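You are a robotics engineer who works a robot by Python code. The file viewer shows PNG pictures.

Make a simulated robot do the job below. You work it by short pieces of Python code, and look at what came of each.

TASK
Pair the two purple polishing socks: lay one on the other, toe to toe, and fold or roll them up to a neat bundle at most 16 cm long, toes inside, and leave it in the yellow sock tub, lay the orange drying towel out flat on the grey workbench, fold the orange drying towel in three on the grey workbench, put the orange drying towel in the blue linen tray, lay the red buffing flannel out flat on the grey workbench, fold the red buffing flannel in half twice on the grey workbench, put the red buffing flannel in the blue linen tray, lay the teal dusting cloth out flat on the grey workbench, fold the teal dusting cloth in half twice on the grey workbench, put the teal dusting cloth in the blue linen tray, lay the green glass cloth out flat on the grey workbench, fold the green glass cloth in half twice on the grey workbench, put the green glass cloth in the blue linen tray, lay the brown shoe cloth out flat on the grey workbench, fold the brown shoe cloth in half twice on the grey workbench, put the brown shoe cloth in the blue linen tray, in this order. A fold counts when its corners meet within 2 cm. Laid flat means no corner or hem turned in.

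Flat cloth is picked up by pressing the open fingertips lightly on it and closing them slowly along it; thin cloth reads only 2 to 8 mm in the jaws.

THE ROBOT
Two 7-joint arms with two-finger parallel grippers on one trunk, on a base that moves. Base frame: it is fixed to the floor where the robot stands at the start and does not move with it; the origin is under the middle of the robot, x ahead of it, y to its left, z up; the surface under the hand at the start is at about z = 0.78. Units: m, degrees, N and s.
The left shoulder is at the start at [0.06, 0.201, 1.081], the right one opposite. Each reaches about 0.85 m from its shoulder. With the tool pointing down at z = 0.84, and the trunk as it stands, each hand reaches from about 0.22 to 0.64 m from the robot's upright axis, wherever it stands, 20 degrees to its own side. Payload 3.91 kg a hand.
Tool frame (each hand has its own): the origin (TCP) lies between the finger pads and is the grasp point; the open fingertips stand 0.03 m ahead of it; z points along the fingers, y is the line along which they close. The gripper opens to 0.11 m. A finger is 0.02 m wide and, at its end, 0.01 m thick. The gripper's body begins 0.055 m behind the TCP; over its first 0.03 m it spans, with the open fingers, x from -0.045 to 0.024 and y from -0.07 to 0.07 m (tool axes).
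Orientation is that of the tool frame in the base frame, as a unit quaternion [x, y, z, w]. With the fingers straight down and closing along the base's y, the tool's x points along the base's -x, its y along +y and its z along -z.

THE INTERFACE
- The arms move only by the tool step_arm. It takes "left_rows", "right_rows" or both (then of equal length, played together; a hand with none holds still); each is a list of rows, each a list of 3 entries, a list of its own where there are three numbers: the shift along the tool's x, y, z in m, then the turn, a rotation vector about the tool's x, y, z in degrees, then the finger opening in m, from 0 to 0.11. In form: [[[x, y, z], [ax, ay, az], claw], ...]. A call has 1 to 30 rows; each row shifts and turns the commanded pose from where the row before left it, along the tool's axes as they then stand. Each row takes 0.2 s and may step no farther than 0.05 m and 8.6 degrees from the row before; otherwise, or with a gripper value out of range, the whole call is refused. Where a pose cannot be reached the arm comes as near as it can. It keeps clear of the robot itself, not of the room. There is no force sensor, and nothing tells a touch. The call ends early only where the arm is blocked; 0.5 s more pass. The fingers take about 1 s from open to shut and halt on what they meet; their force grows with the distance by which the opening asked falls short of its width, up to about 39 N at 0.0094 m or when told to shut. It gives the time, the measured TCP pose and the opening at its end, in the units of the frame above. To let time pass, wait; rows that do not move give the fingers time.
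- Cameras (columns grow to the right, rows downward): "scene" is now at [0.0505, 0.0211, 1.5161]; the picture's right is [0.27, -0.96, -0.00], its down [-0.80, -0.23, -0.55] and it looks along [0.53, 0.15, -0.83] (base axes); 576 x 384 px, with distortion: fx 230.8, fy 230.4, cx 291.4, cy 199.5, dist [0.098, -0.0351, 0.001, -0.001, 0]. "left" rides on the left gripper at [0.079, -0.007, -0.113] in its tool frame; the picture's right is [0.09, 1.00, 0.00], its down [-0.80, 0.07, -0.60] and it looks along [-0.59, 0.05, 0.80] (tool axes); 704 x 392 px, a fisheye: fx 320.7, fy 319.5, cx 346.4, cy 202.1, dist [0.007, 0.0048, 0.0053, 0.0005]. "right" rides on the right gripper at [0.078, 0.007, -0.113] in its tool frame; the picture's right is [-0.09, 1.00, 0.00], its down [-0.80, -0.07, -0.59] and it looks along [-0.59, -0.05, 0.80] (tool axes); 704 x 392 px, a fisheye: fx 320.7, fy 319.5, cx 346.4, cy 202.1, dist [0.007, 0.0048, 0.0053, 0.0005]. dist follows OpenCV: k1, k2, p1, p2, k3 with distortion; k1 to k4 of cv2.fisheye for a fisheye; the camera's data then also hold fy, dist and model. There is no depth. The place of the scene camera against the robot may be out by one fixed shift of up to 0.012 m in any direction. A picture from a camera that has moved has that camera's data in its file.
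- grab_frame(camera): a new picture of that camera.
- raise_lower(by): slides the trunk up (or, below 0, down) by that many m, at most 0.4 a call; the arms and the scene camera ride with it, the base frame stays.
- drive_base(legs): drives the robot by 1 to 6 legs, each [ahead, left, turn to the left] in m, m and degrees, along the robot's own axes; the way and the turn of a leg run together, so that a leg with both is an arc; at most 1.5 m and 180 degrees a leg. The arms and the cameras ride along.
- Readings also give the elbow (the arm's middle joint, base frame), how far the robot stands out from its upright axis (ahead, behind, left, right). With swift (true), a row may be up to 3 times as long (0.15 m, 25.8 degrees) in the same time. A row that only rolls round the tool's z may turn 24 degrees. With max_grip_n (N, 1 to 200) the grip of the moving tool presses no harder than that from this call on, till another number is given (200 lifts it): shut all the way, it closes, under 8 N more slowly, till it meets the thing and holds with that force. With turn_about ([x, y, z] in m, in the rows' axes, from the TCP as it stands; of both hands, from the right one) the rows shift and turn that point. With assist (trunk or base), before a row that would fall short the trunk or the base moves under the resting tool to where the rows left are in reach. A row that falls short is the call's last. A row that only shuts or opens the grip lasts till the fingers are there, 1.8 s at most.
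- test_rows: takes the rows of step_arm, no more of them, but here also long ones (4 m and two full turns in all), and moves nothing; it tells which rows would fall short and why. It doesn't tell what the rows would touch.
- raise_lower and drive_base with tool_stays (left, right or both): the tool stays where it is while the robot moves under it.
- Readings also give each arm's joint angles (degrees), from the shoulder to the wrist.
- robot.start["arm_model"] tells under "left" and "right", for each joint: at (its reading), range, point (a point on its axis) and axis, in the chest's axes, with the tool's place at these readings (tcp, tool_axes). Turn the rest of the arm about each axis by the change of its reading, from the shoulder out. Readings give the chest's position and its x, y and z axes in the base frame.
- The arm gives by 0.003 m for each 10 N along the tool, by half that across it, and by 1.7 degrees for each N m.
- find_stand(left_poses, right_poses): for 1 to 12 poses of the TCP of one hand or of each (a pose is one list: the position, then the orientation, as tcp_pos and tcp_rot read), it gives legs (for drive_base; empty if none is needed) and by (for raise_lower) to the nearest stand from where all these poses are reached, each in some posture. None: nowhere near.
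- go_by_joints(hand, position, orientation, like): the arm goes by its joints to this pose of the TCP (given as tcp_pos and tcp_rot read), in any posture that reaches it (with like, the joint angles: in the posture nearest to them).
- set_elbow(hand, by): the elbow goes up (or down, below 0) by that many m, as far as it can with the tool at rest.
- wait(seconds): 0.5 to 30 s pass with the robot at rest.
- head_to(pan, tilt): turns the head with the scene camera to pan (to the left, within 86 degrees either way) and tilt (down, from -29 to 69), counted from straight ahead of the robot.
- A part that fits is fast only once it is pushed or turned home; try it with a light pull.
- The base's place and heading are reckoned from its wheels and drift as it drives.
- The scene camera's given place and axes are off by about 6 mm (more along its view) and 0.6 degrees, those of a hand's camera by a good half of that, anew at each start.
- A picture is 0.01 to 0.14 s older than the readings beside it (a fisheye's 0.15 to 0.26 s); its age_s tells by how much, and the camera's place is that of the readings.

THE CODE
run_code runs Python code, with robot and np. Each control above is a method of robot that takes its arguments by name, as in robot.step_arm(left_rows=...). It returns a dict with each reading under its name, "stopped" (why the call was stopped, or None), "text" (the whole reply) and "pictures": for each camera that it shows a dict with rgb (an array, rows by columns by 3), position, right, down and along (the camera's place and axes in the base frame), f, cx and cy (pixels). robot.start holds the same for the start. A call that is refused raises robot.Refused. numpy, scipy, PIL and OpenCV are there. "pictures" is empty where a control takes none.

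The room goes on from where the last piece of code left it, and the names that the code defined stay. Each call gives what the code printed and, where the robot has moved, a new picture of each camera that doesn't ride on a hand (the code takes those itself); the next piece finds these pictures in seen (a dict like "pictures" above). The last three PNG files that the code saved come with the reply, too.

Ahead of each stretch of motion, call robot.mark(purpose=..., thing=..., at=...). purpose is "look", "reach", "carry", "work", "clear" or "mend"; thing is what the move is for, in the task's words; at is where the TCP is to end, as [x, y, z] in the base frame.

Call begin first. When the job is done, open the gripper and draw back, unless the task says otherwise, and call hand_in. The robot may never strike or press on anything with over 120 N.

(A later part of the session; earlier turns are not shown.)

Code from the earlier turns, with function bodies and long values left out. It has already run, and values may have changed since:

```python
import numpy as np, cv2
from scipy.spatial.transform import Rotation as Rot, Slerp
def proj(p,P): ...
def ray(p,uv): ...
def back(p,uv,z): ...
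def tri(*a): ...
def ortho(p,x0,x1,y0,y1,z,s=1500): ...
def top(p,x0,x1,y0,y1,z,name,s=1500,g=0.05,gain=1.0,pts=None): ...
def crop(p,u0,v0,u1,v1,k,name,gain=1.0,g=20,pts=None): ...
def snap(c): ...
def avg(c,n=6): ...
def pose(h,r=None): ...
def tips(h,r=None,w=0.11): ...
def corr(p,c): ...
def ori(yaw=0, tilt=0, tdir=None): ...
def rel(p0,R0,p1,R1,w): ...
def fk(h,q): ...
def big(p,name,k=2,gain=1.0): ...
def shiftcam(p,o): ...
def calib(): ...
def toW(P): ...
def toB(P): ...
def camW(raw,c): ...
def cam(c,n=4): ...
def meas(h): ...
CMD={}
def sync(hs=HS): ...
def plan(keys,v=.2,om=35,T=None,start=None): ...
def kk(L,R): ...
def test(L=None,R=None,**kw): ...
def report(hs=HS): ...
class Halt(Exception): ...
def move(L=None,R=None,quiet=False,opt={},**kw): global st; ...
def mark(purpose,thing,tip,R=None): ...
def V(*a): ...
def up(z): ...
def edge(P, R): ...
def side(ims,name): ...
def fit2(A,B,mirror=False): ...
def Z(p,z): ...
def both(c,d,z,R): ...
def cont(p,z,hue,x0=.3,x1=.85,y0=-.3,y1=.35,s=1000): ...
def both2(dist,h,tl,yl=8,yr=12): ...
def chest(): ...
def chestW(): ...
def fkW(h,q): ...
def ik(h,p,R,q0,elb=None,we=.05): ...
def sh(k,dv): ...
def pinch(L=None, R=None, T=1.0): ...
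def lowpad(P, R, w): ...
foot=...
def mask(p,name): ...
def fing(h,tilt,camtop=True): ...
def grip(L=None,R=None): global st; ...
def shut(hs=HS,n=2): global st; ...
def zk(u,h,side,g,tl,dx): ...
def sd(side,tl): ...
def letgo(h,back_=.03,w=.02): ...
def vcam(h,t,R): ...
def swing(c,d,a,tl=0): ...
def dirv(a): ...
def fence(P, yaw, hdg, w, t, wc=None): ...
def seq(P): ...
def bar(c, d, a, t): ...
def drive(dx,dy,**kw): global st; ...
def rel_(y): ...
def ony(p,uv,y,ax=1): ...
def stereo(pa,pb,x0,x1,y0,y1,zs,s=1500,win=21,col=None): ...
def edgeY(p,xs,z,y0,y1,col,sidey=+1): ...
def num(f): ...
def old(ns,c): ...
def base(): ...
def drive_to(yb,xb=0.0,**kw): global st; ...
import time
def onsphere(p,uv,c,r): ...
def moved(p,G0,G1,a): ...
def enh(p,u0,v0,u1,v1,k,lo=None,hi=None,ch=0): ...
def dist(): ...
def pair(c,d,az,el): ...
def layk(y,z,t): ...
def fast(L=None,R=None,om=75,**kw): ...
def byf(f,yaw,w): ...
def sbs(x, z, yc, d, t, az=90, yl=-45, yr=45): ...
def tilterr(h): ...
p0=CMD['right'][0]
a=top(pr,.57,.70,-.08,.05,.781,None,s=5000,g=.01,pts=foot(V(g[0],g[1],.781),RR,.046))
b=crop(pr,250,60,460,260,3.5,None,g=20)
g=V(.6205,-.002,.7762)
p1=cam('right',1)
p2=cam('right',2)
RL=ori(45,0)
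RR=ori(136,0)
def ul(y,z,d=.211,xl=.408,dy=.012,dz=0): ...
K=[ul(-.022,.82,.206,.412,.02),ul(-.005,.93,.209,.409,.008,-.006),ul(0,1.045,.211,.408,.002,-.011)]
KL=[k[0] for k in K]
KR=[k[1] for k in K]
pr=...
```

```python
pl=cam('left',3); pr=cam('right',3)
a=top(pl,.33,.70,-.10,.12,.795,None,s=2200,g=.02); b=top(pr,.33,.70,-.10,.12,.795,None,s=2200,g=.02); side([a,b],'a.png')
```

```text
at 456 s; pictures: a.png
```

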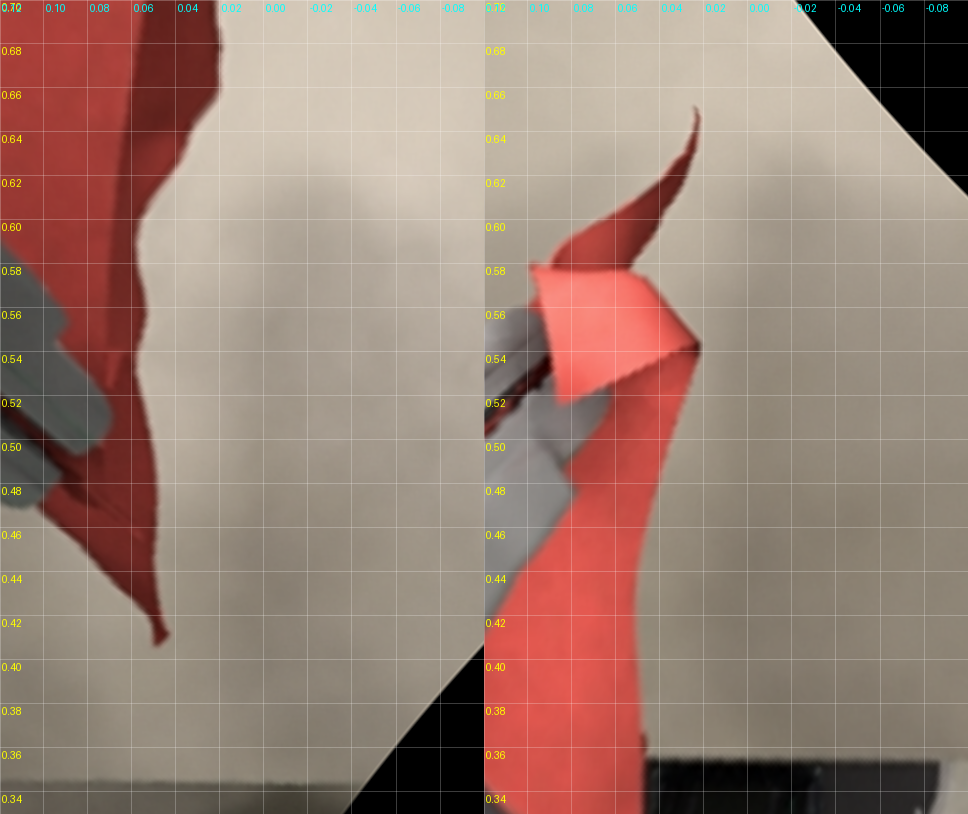

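```python
side([crop(pl,170,70,420,250,3.4,None,g=20,gain=1.3),crop(pr,290,40,520,240,3.2,None,g=20)],'a.png')
print(pl['position'],pr['position'])
```

```text
[ 0.3621 -0.065   1.1914] [ 0.668  -0.0542  1.1802]
at 456 s; pictures: a.png
```

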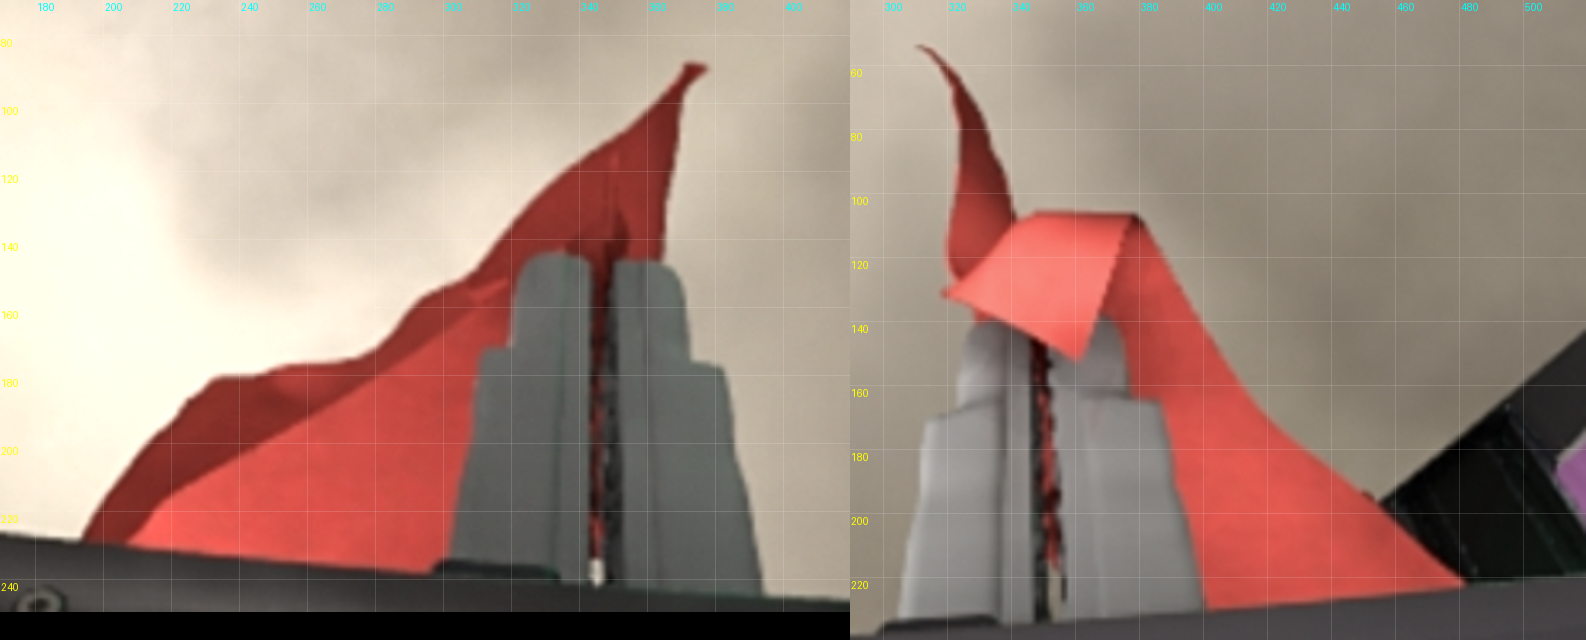

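```python
K=[ul(.022,1.026,.211,.408,.008,-.011),ul(.06,1.0,.211,.408,.008,-.011),ul(.115,.95,.210,.408,.008,-.011),ul(.17,.895,.209,.408,.008,-.011),ul(.192,.866,.208,.408,.008,-.010),ul(.175,.855,.207,.408,.010,-.006),ul(.145,.845,.207,.408,.012,-.003)]
KL=[k[0] for k in K]; KR=[k[1] for k in K]
if test(KL,KR,v=.12):
    mark('work','red buffing flannel',KL[-1][0],RL)
    move(KL,KR,v=.11)
    time.sleep(.4)
    print(dist(),tilterr('left'),tilterr('right'))
    ps=cam('scene'); pl=cam('left',2); pr=cam('right',2)
    crop(ps,200,130,360,260,6,'s.png',g=0); side([crop(pl,100,0,620,300,1.5,None,g=0),crop(pr,100,0,620,300,1.5,None,g=0)],'a.png')
    side([top(p,.34,.70,.0,.25,.781,None,s=2200,g=.02) for p in(pl,pr,ps)],'b.png')
```

```text
test 15 every row is in reach
t 460.0 rows 16
left tip [0.412  0.1445 0.8459] err mm [ 4.  -0.5  0.9] deg 0.6 w 0.0019 q [-63.4, 66.7, -58.5, 110.7, 52.6, 43.8, 24.4] elb [0.2  0.07 1.3 ]
right tip [0.6117 0.1567 0.8435] err mm [-3.3 -0.3  1.5] deg 0.5 w 0.0017 q [-8.9, 89.3, 58.3, 39.6, -78.2, 85.5, -89.1] elb [ 0.4  -0.07  1.11]
0.20008129279824885 [ 0.31 -0.36 -0.29] [-0.25 -0.4  -0.05]
at 460 s; pictures: scene, s.png, a.png, b.png
```

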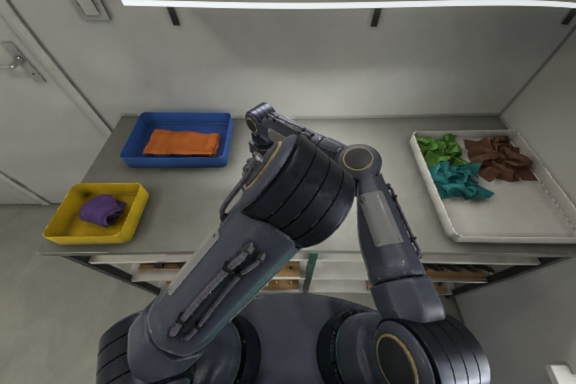

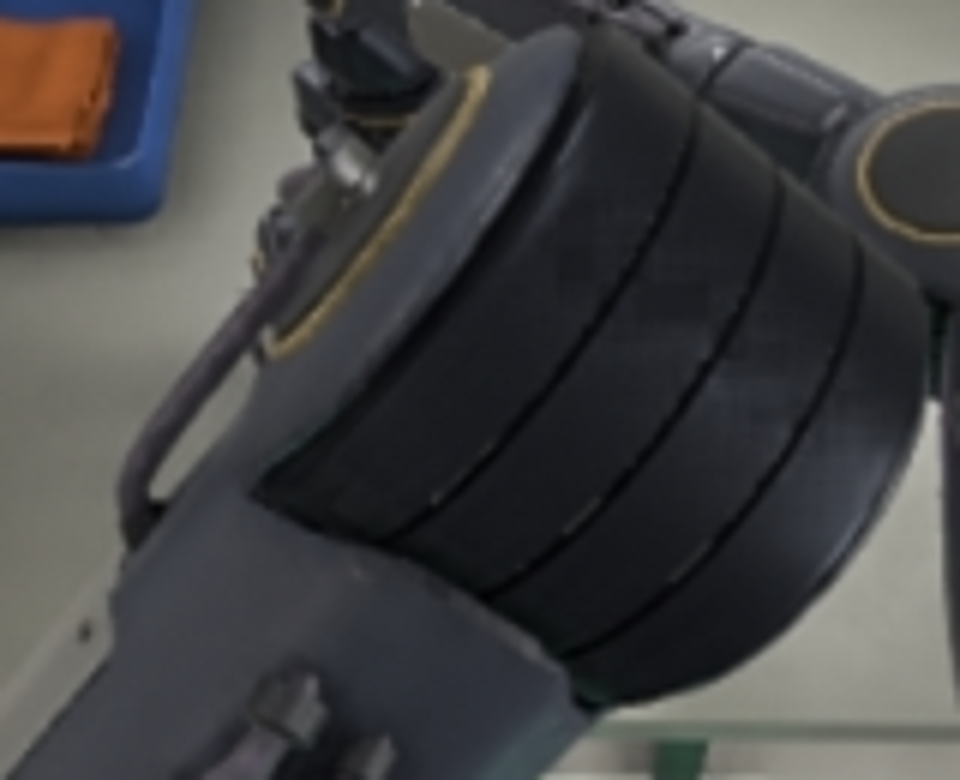

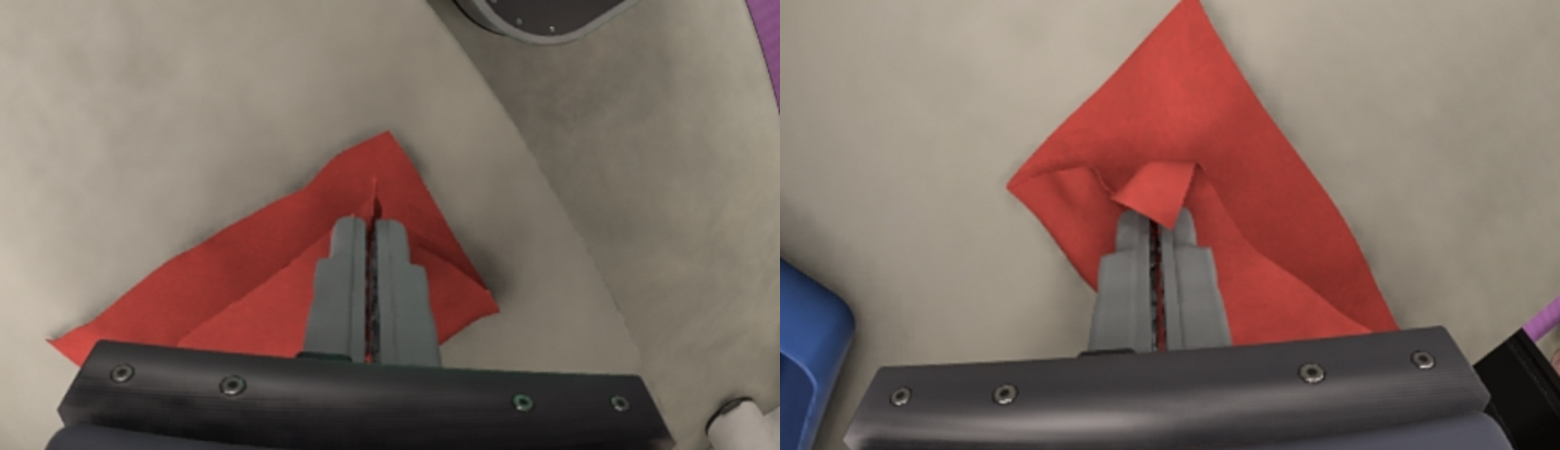

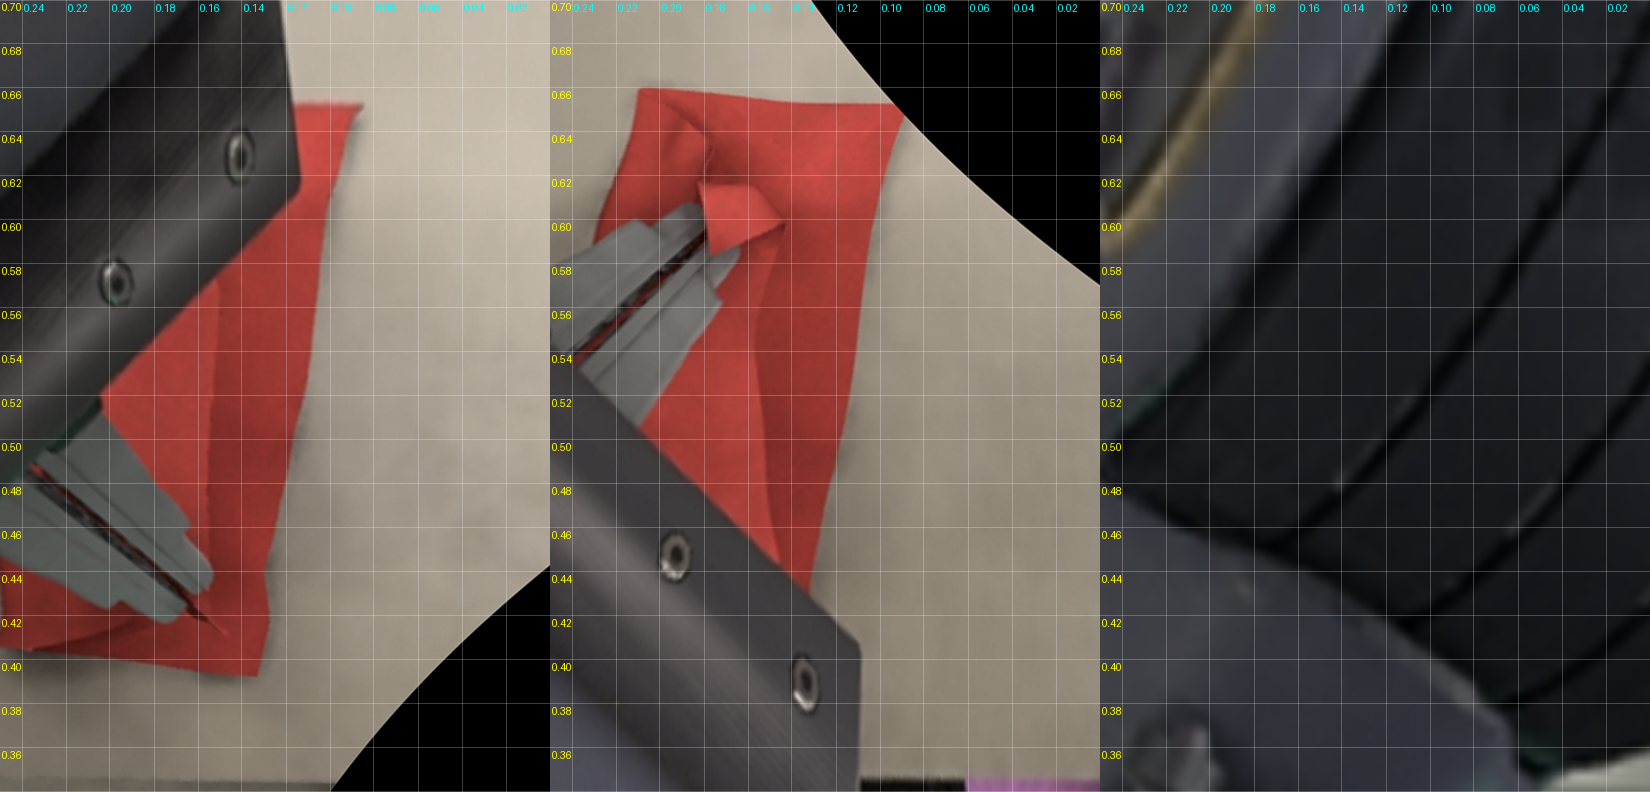

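```python
pl=cam('left',8); pr=cam('right',8)
side([crop(pl,280,70,460,250,4.5,None,g=20,gain=1.4),enh(pl,280,70,460,250,4)],'a.png')
side([crop(pr,230,0,430,200,4,None,g=20,gain=1.2),enh(pr,230,0,430,200,4)],'b.png')
```

```text
at 460 s; pictures: a.png, b.png
```

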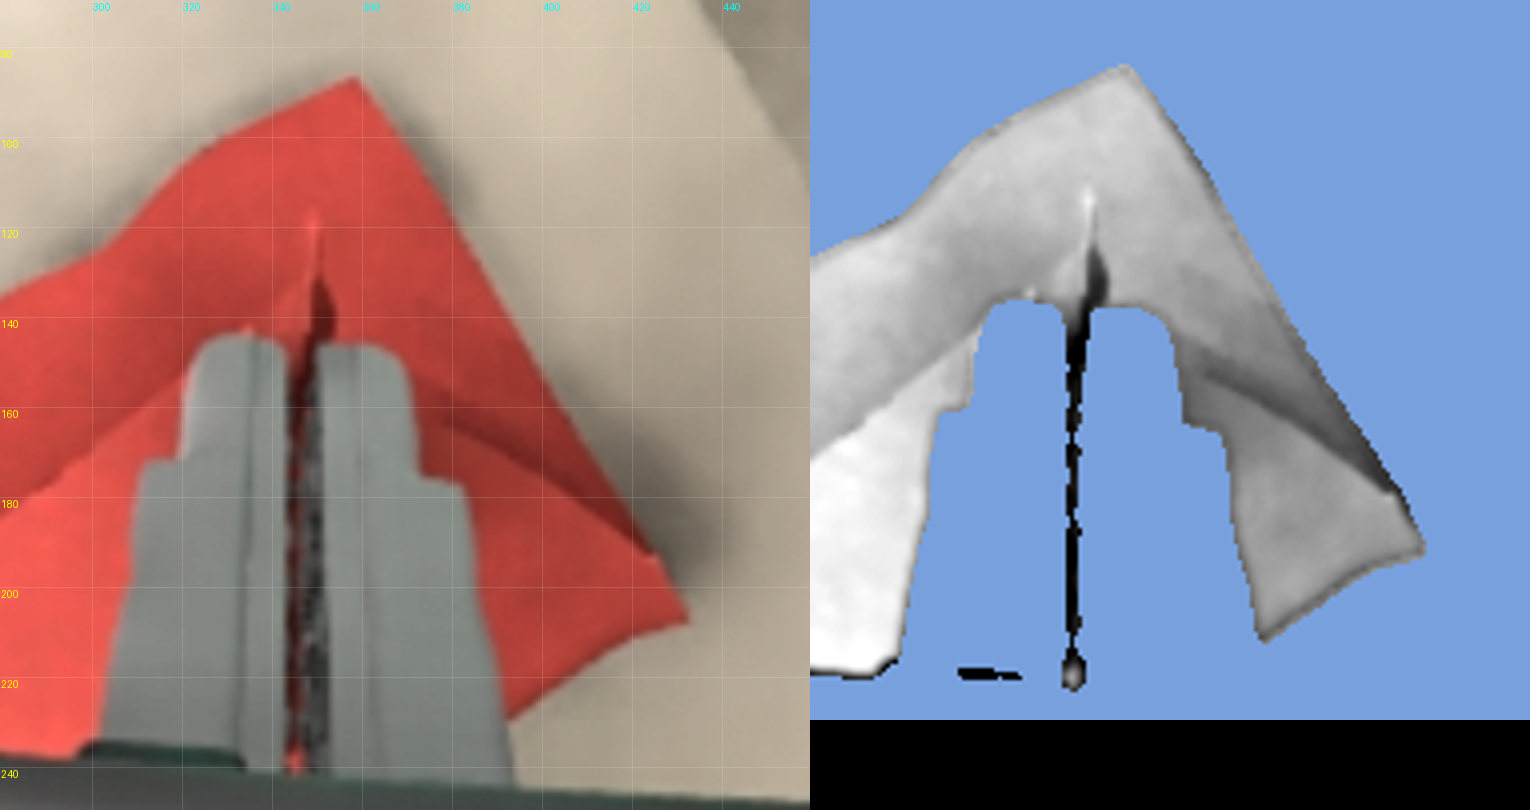

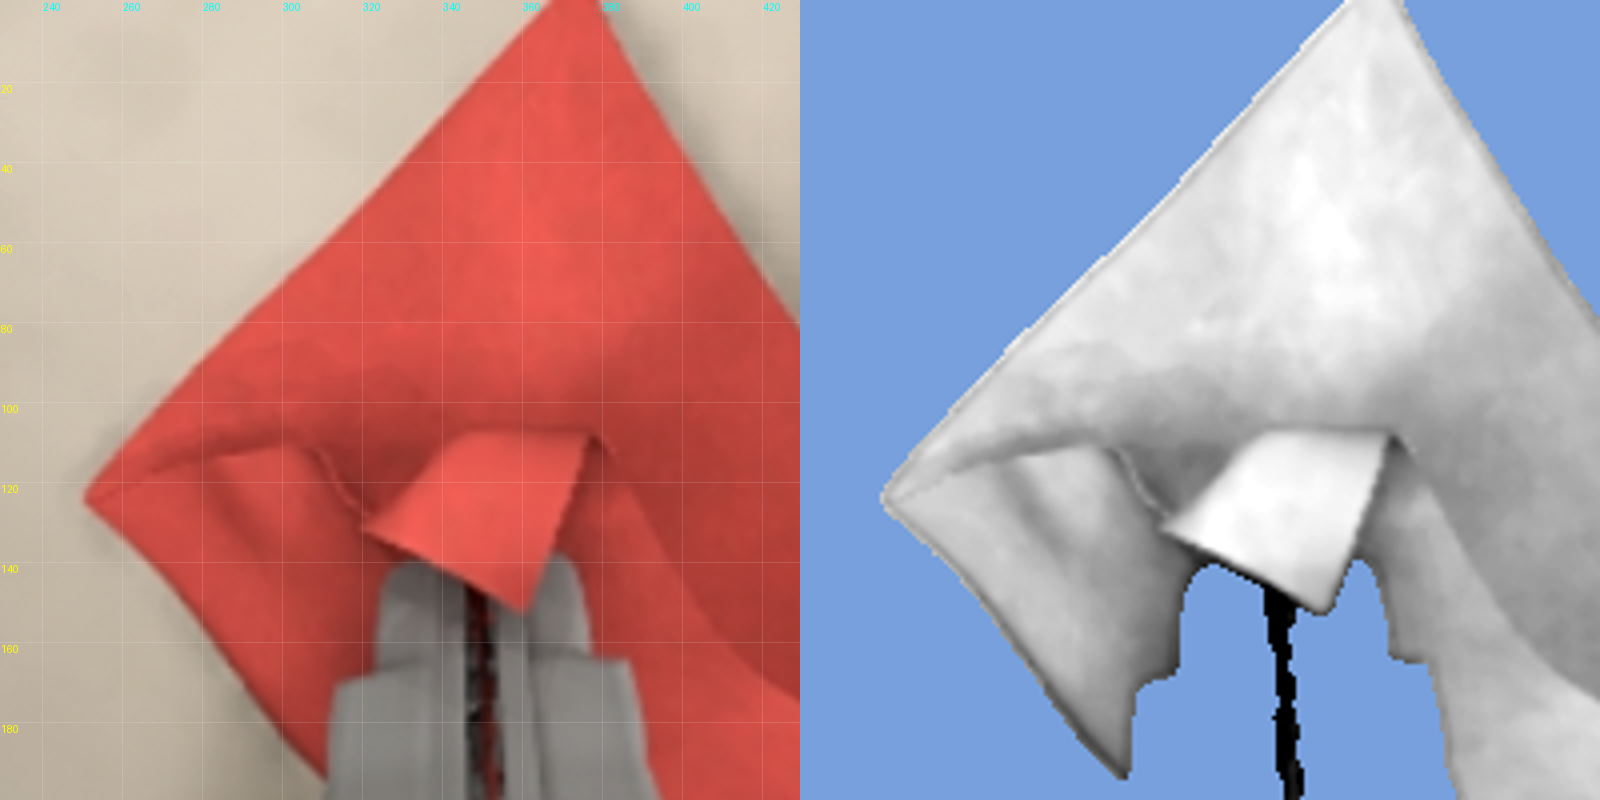

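```python
RL2=ori(38,0); RR2=ori(129,0)
KL=[(V(.418,.20,.852),ori(42,0),0),(V(.422,.222,.848),ori(40,0),0),(V(.421,.195,.825),RL2,0),(V(.418,.160,.803),RL2,0),(V(.418,.155,.792),RL2,0)]
KR=[(V(.620,.178,.843),ori(133,0),0),(V(.622,.188,.838),ori(131,0),0),(V(.620,.165,.820),RR2,0),(V(.619,.138,.802),RR2,0),(V(.619,.134,.792),RR2,0)]
if test(KL,KR,v=.1):
    mark('work','red buffing flannel',KL[-1][0],RL2)
    move(KL,KR,v=.09)
    time.sleep(.4)
    print(dist(),tilterr('left'),tilterr('right'))
    pl=cam('left',2); pr=cam('right',2)
    side([crop(pl,100,0,620,300,1.5,None,g=0),crop(pr,100,0,620,300,1.5,None,g=0)],'a.png')
    side([top(pl,.36,.50,.10,.28,.782,None,s=4000,g=.02),top(pr,.54,.68,.06,.24,.782,None,s=4000,g=.02)],'b.png')
```

```text
test 10 every row is in reach
t 462.7 rows 11
left tip [0.4206 0.1528 0.7924] err mm [ 2.6 -2.2  0.4] deg 0.6 w 0.0019 q [-55.5, 70.4, -51.3, 108.9, 55.7, 36.3, 13.9] elb [0.24 0.07 1.28]
right tip [0.6173 0.1333 0.7945] err mm [-1.7 -0.7  2.5] deg 0.5 w 0.0017 q [-4.8, 91.4, 55.1, 42.2, -78.5, 80.1, -82.5] elb [ 0.4  -0.09  1.08]
0.19773291270933488 [ 0.13 -0.32 -0.47] [ 0.17 -0.19  0.38]
at 463 s; pictures: scene, a.png, b.png
```

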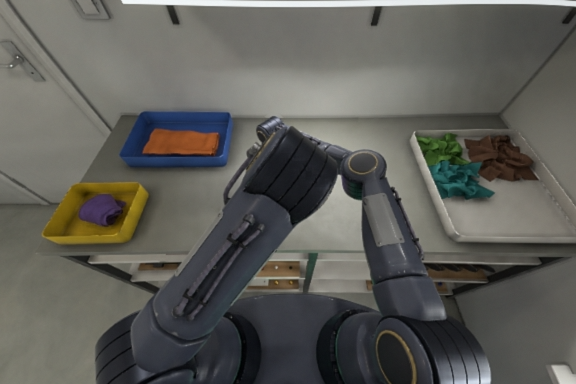

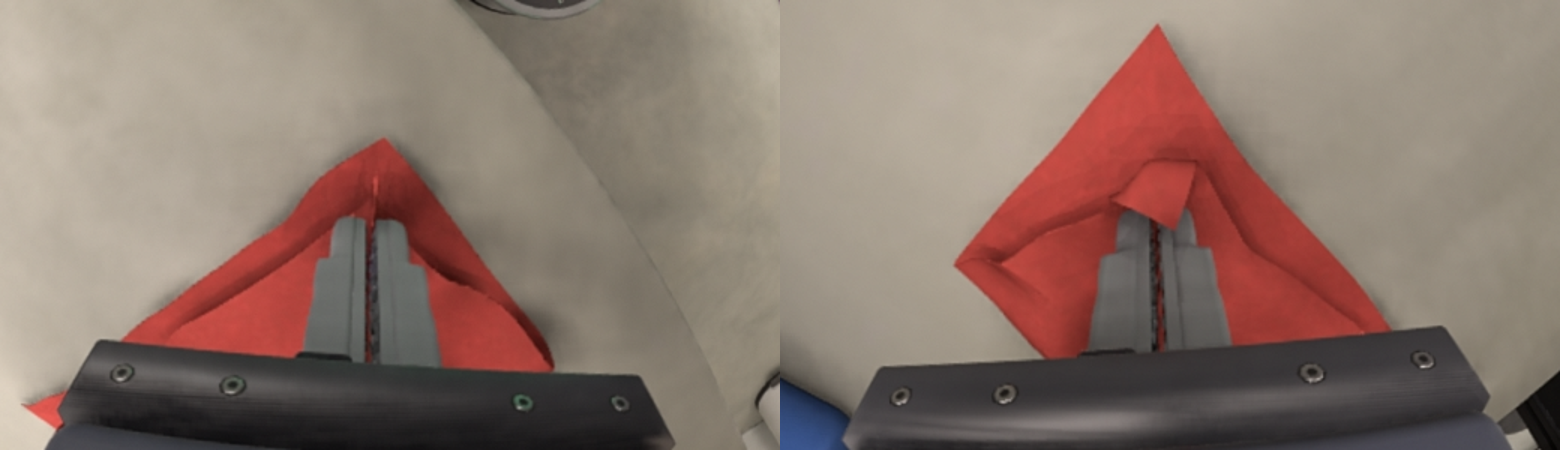

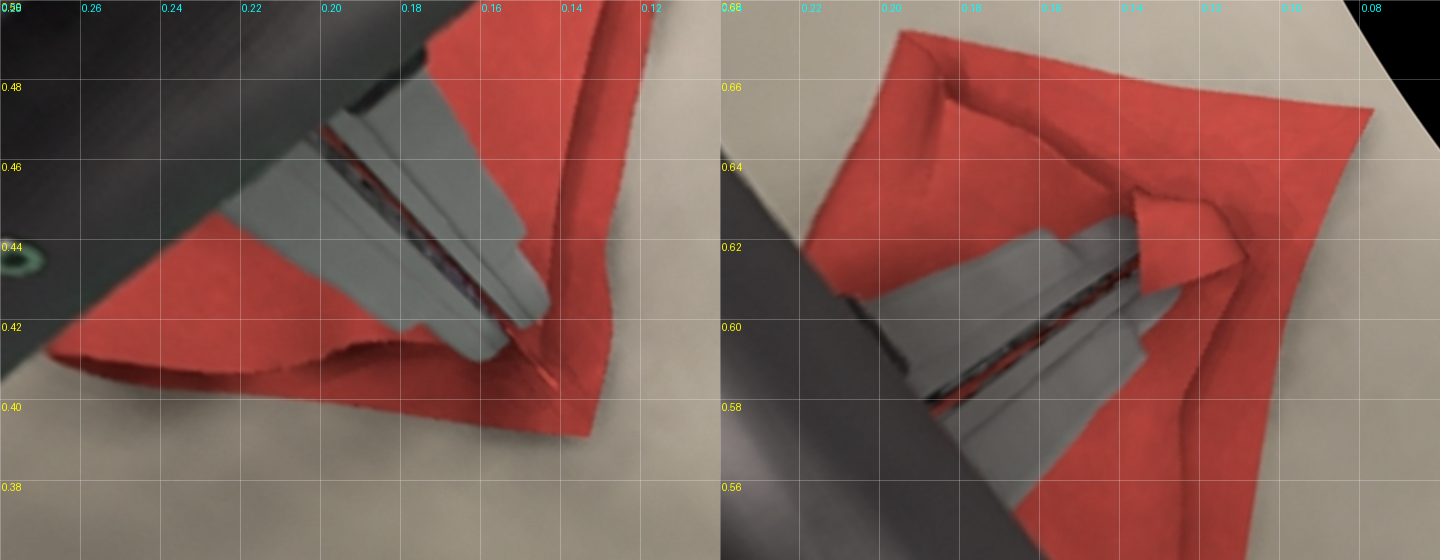

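```python
gl=V(.4175,.1555,.7815); gr=V(.620,.131,.7805)
ol=gl+V(-.008,-.006,0); orr=gr+V(.009,-.015,0)
mark('work','red buffing flannel',ol,RL2)
move([(gl,RL2,0)],[(gr,RR2,0)],v=.04)
move([(ol,RL2,.034)],[(orr,RR2,.047)],T=[1.2])
time.sleep(.4)
pl=cam('left',2); pr=cam('right',2)
side([crop(pl,100,0,620,300,1.5,None,g=0),crop(pr,100,0,620,300,1.5,None,g=0)],'a.png')
side([top(pl,.36,.50,.10,.28,.782,None,s=4000,g=.02),top(pr,.54,.68,.06,.24,.782,None,s=4000,g=.02)],'b.png')
```

```text
t 463.7 rows 3
left tip [0.4206 0.1539 0.7813] err mm [ 3.1 -1.6 -0.2] deg 0.5 w 0.0019 q [-54.2, 71.3, -50.1, 108.4, 56.3, 35.4, 13.2] elb [0.25 0.08 1.27]
right tip [0.6185 0.1328 0.7823] err mm [-1.5  1.8  1.8] deg 0.4 w 0.0017 q [-4.5, 92.3, 54.5, 41.7, -78.6, 79.0, -82.9] elb [ 0.4  -0.09  1.08]
t 465.7 rows 8
left tip [0.4114 0.1496 0.7824] err mm [1.9 0.1 0.9] deg 0.5 w 0.0334 q [-55.2, 71.0, -49.4, 109.7, 56.6, 34.8, 13.7] elb [0.25 0.08 1.28]
right tip [0.6281 0.1151 0.7819] err mm [-0.9 -0.9  1.4] deg 0.4 w 0.0469 q [-3.2, 91.8, 54.2, 40.7, -78.2, 78.9, -85.4] elb [ 0.4  -0.1   1.08]
at 466 s; pictures: scene, a.png, b.png
```

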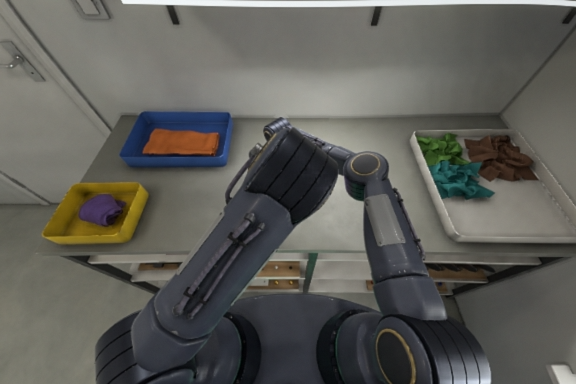

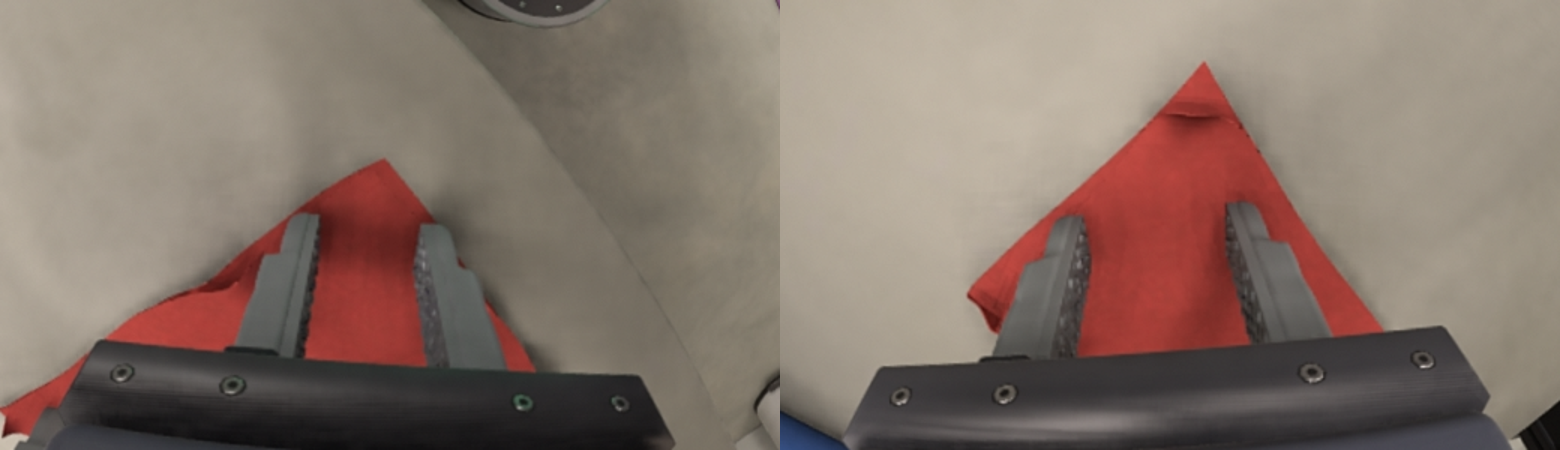

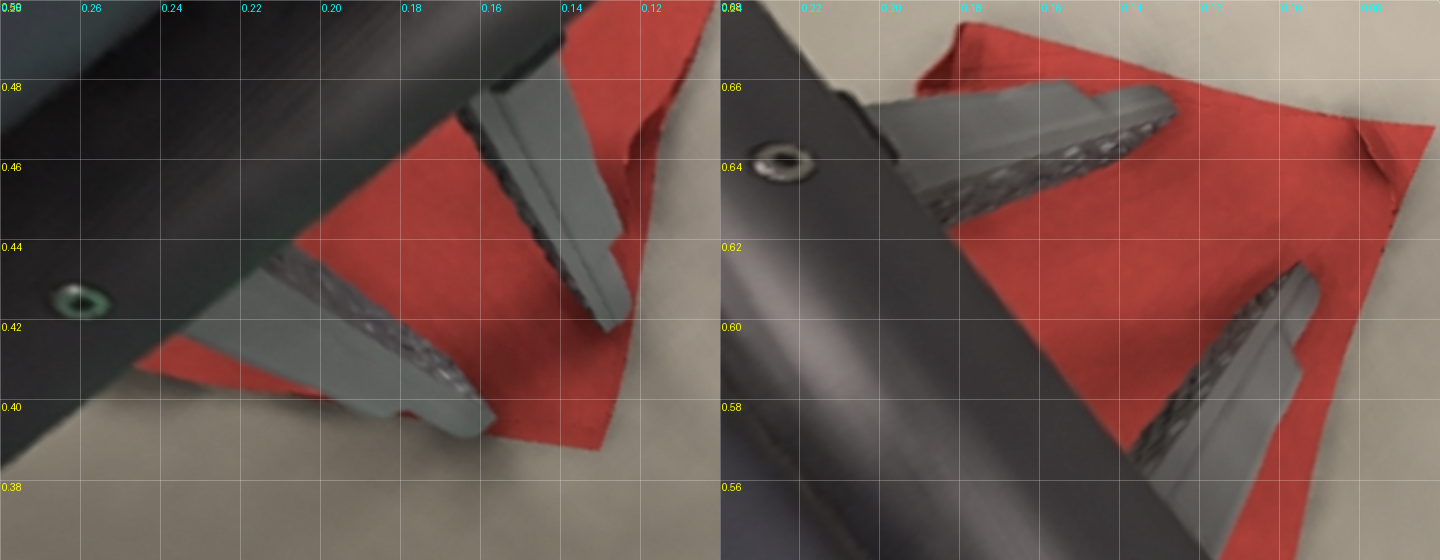

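```python
def lean(R,deg,hdg):
    a=np.radians(hdg); ax=np.array([np.sin(a),-np.cos(a),0]); return Rot.from_rotvec(ax*np.radians(deg))*R
A=-14
pL=CMD['left'][0]; pR=CMD['right'][0]
def pre(c,d,t,ln,A=A,w=.04):
    RLx=lean(ori(A-90,t,A),ln,A-90); RRx=lean(ori(A+90,t,A),ln,A+90)
    return (c+dirv(A+90)*d/2,RLx,w),(c-dirv(A+90)*d/2,RRx,w)
for d,ln in((.105,0),(.105,4),(.105,8),(.105,12)):
    kl,kr=pre(V(.41,.195,.80),d,6,ln)
    print(d,ln); test([(pL+up(.03),RL2,.034),(V(.42,.26,.86),ori(-40),.04),(kl[0]+V(0,.03,.05),kl[1],.04),kl],[(pR+up(.03),RR2,.047),(V(.52,.05,.86),ori(100),.04),(kr[0]+V(0,-.03,.05),kr[1],.04),kr],om=60,lim=24)
```

```text
0.105 0
test 16 every row is in reach
0.105 4
test 16 every row is in reach
0.105 8
test 16 every row is in reach
0.105 12
test 16 every row is in reach
at 466 s; pictures: scene
```

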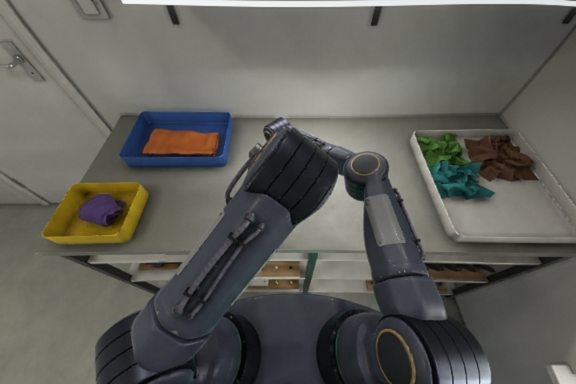

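```python
for d,ln in((.095,0),(.085,0),(.06,0),(.085,6)):
    kl,kr=pre(V(.41,.195,.80),d,6,ln)
    print(d,ln); test([(pL+up(.03),RL2,.034),(V(.42,.26,.86),ori(-40),.04),(kl[0]+V(0,.03,.05),kl[1],.04),kl],[(pR+up(.03),RR2,.047),(V(.52,.05,.86),ori(100),.04),(kr[0]+V(0,-.03,.05),kr[1],.04),kr],om=60,lim=24)
```

```text
0.095 0
test 16 every row is in reach
0.085 0
test 16 every row is in reach
0.06 0
test 16 left hand would fall short: row 16 (row 16: the arm would meet the other arm; short by 0.02 m and 0.0 degrees; another posture of the arm reaches the last pose; with assist the robot looks for a place from which the rows are in reach)
right hand would fall short: row 16 (row 16: the arm would meet the other arm; short by 0.018 m and 0.0 degrees; the last pose is in reach with the trunk moved by -0.35 m; with assist the robot looks for a place from which the rows are in reach)
0.085 6
test 16 every row is in reach
at 466 s; pictures: scene
```

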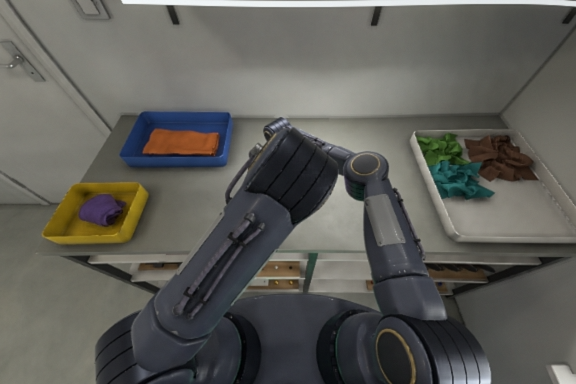

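```python
mark('work','red buffing flannel',V(.621,.051,.781),RR2)
move([(pL+up(.02),RL2,.036),(pL+V(0,.02,.06),ori(25),.04),(V(.42,.21,.87),ori(5),.04),(V(.42,.24,.88),ori(-15),.04)],
     [(pR+up(.013),RR2,.047),(V(.6075,.071,.789),RR2,.047),(V(.620,.052,.784),RR2,.047),(V(.621,.051,.7805),RR2,.047)],v=[.1,.12,.06,.1],T=[.2,.4,.5,.4],om=40)
time.sleep(.3); p1=cam('right',1)
kl,kr=pre(V(.41,.195,.86),.15,6,0)
KL=[(V(.42,.26,.88),ori(-35),.04),(V(.42,.275,.875),ori(-70),.04),kl]
KR=[(V(.619,.05,.81),RR2,.047),(V(.53,.07,.87),ori(104),.044),kr]
mark('reach','red buffing flannel',kl[0],kl[1])
fast(KL,KR,om=70)
time.sleep(.4)
ps=cam('scene'); pl=cam('left',2); pr=cam('right',2)
big(p1,'r.png',1.5)
side([top(p,.35,.70,.03,.31,.782,None,s=2000,g=.02) for p in(pl,pr,ps)],'b.png')
```

```text
t 468.7 rows 12
left tip [0.4212 0.2408 0.8793] err mm [ 1.2  0.8 -0.7] deg 0.4 w 0.0406 q [-49.2, 48.9, -54.6, 113.1, 29.2, 39.2, -33.0] elb [0.23 0.18 1.36]
right tip [0.6197 0.0507 0.7823] err mm [-1.3 -0.3  1.8] deg 0.5 w 0.0469 q [7.5, 86.9, 54.7, 53.9, -80.3, 77.4, -84.0] elb [ 0.4  -0.17  1.08]
test 10 every row is in reach
t 471.5 rows 10
left tip [0.4314 0.2683 0.861 ] err mm [3.2 0.5 1. ] deg 0.3 w 0.0406 q [-27.6, 37.7, -31.4, 116.9, -0.3, 24.6, -102.0] elb [0.25 0.28 1.36]
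right tip [0.3895 0.1204 0.8596] err mm [-2.3 -1.9 -0.4] deg 0.2 w 0.0396 q [1.8, 68.6, 55.0, 107.3, -80.9, 73.4, 19.2] elb [ 0.38 -0.17  1.19]
at 471 s; pictures: scene, r.png, b.png
```

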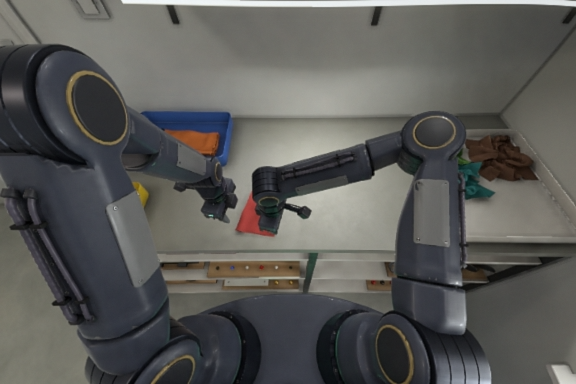

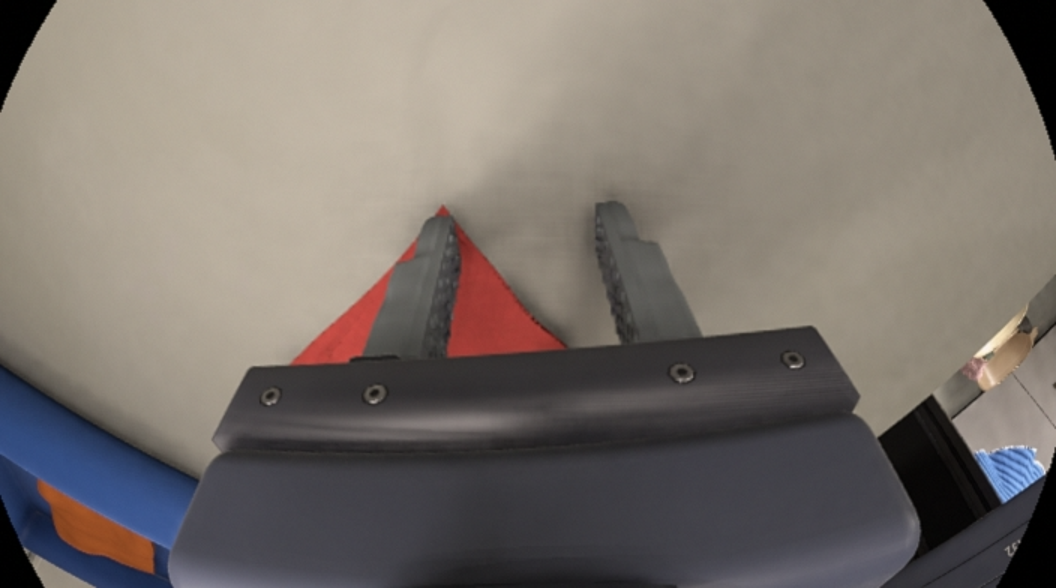

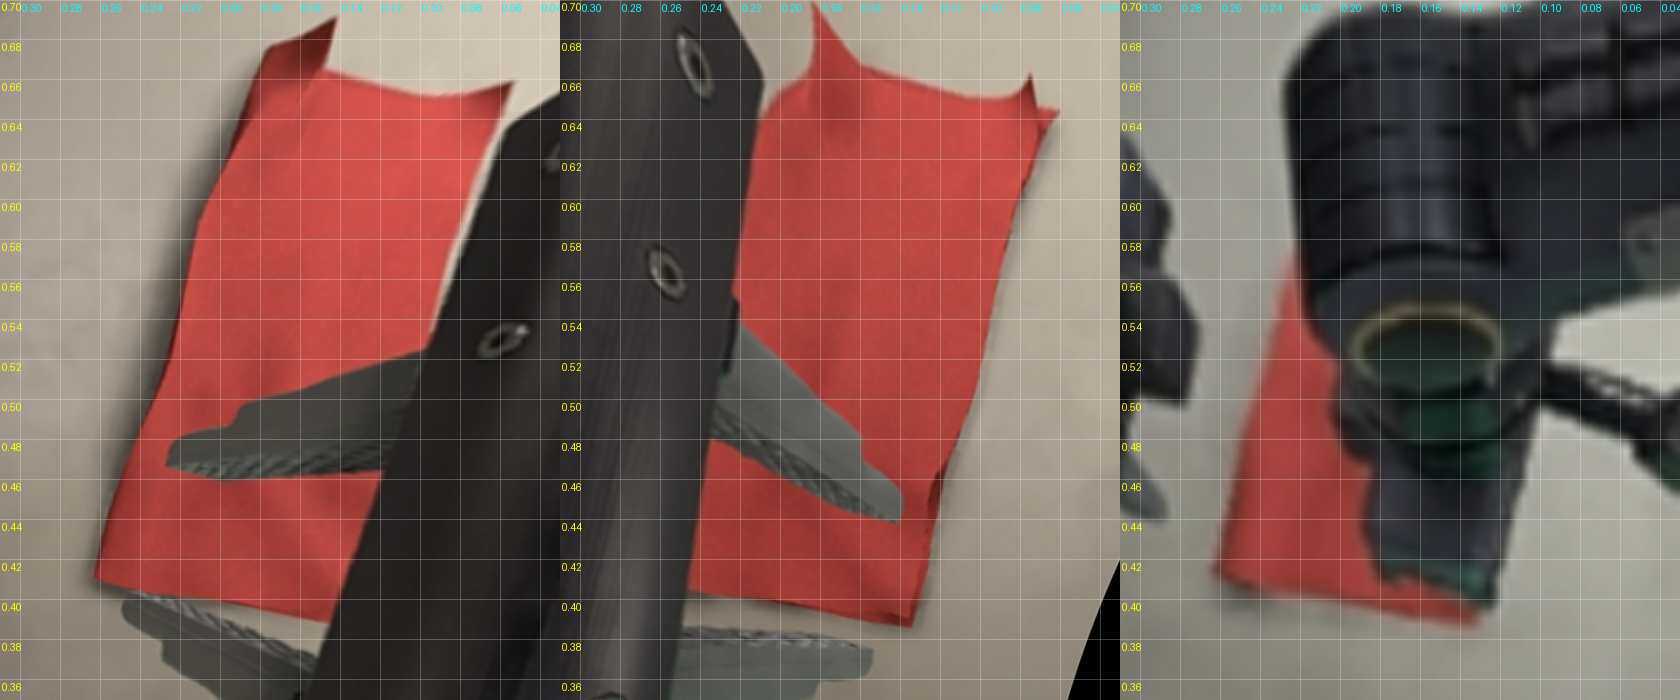

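```python
pl=cam('left',6); pr=cam('right',6)
ul_=proj(pl,V(.67,.13,.79)); ur_=proj(pr,V(.67,.13,.79)); print(ul_,ur_,pl['position'],pr['position'])
u,v=ul_.astype(int); u2,v2=ur_.astype(int)
side([crop(pl,u-60,v-70,u+60,v+60,6,None,g=20,gain=1.2),crop(pr,u2-60,v2-70,u2+60,v2+70,6,None,g=20,gain=1.2)],'a.png')
side([crop(pl,250,60,450,250,4,None,g=20,gain=1.3),crop(pr,250,60,450,250,4,None,g=20,gain=1.3)],'b.png')
```

```text
[565.8773 203.6685] [120.4843 200.0864] [0.4284 0.3536 1.0047] [0.3522 0.0514 1.0034]
at 471 s; pictures: a.png, b.png
```

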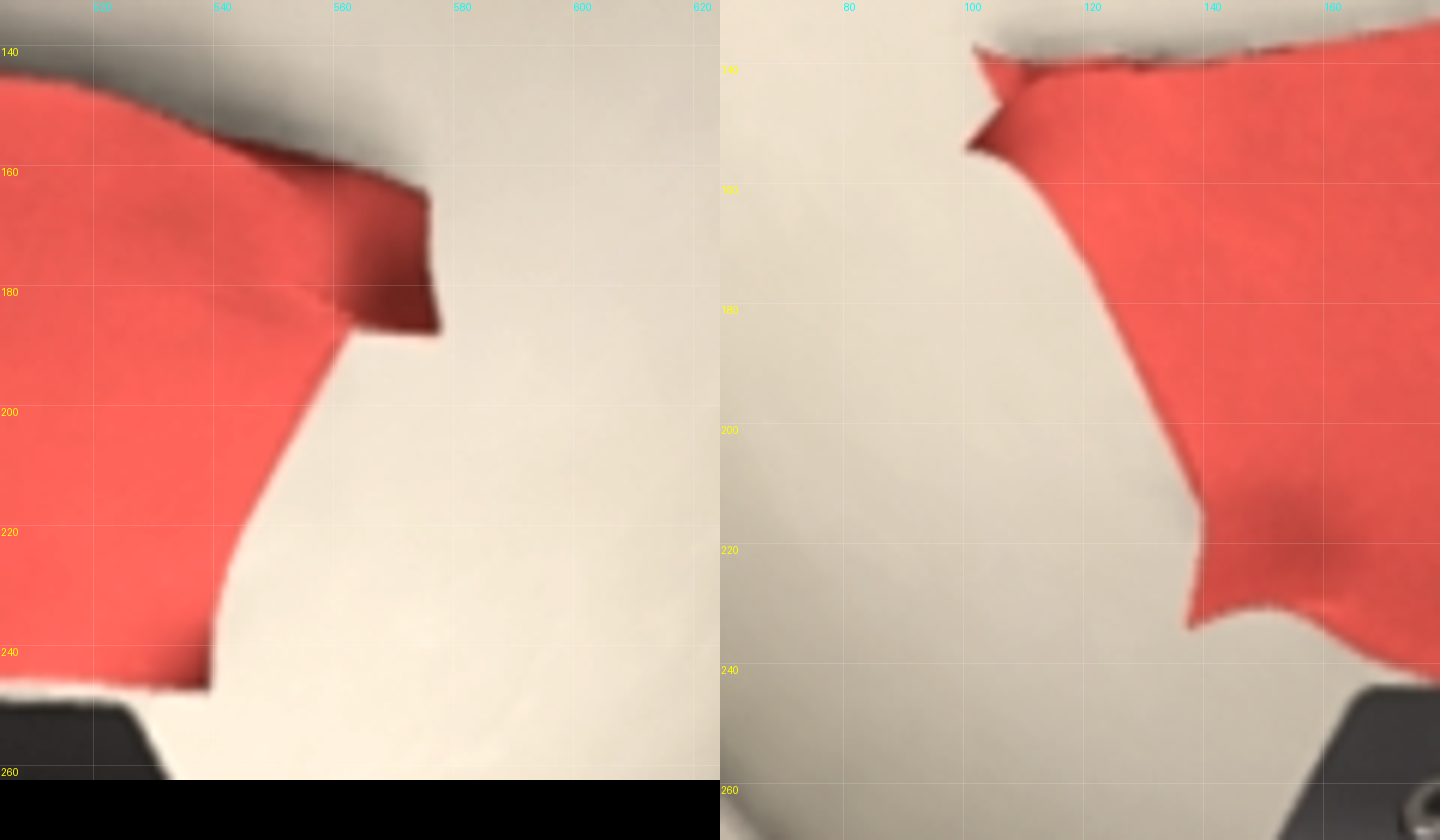

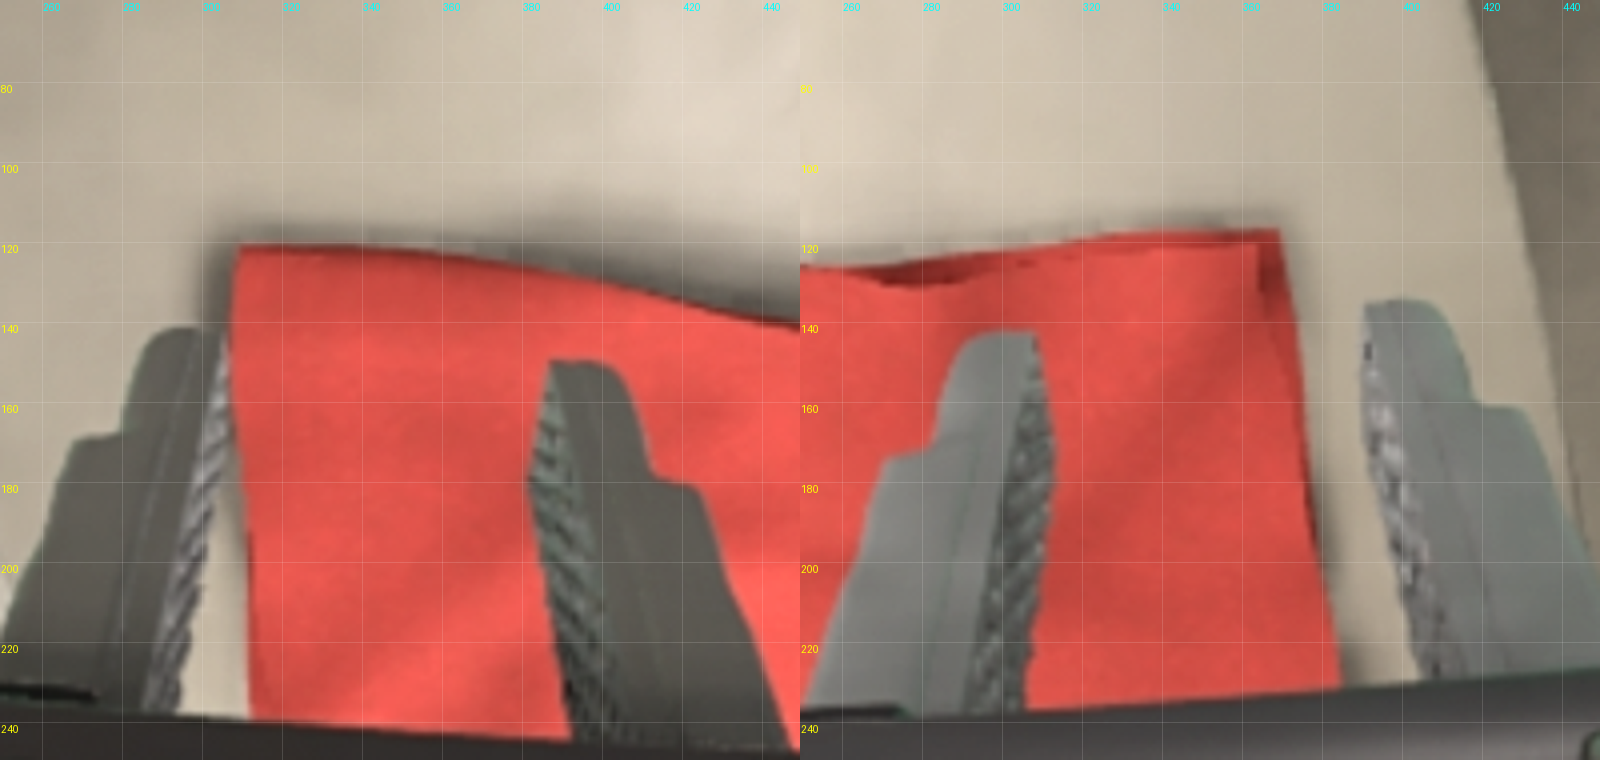

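```python
print('spike',tri((pl,(578,188)),(pr,(137.5,234.5))))
print('tip',tri((pl,(539.5,247.5)),(pr,(100,154))))
print('bottom far',back(pr,(101.5,137),.781))
print('crease far base',back(pl,(576,165),.781),back(pl,(576,165),.79))
print('near open bottom',back(pr,(369.5,117),.782),'top',back(pr,(364,121),.786), 'near crease',back(pl,(309.5,121),.788),back(pl,(312,239),.784),back(pr,(385,231),.784))
zs=np.arange(.778,.812,.001)
H,C=stereo(pl,pr,.38,.68,.05,.28,zs,s=1500,win=25)
import matplotlib; matplotlib.use('Agg')
```

```text
spike (array([0.6585, 0.1683, 0.8088]), [0.0008, 0.0008])
tip (array([0.6445, 0.0726, 0.7957]), [0.0003, 0.0003])
bottom far [0.6455 0.0595 0.781 ]
crease far base [0.6774 0.1751 0.781 ] [0.6674 0.1823 0.79  ]
near open bottom [0.386  0.1343 0.782 ] top [0.3902 0.1347 0.786 ] near crease [0.4117 0.2657 0.788 ] [0.3886 0.1476 0.784 ] [0.4044 0.244  0.784 ]
Traceback (most recent call last):
  File "code178", line 8, in <module>
    import matplotlib; matplotlib.use('Agg')
    ^^^^^^^^^^^^^^^^^
ModuleNotFoundError: No module named 'matplotlib'
at 471 s; pictures: none, as the robot has not moved
```

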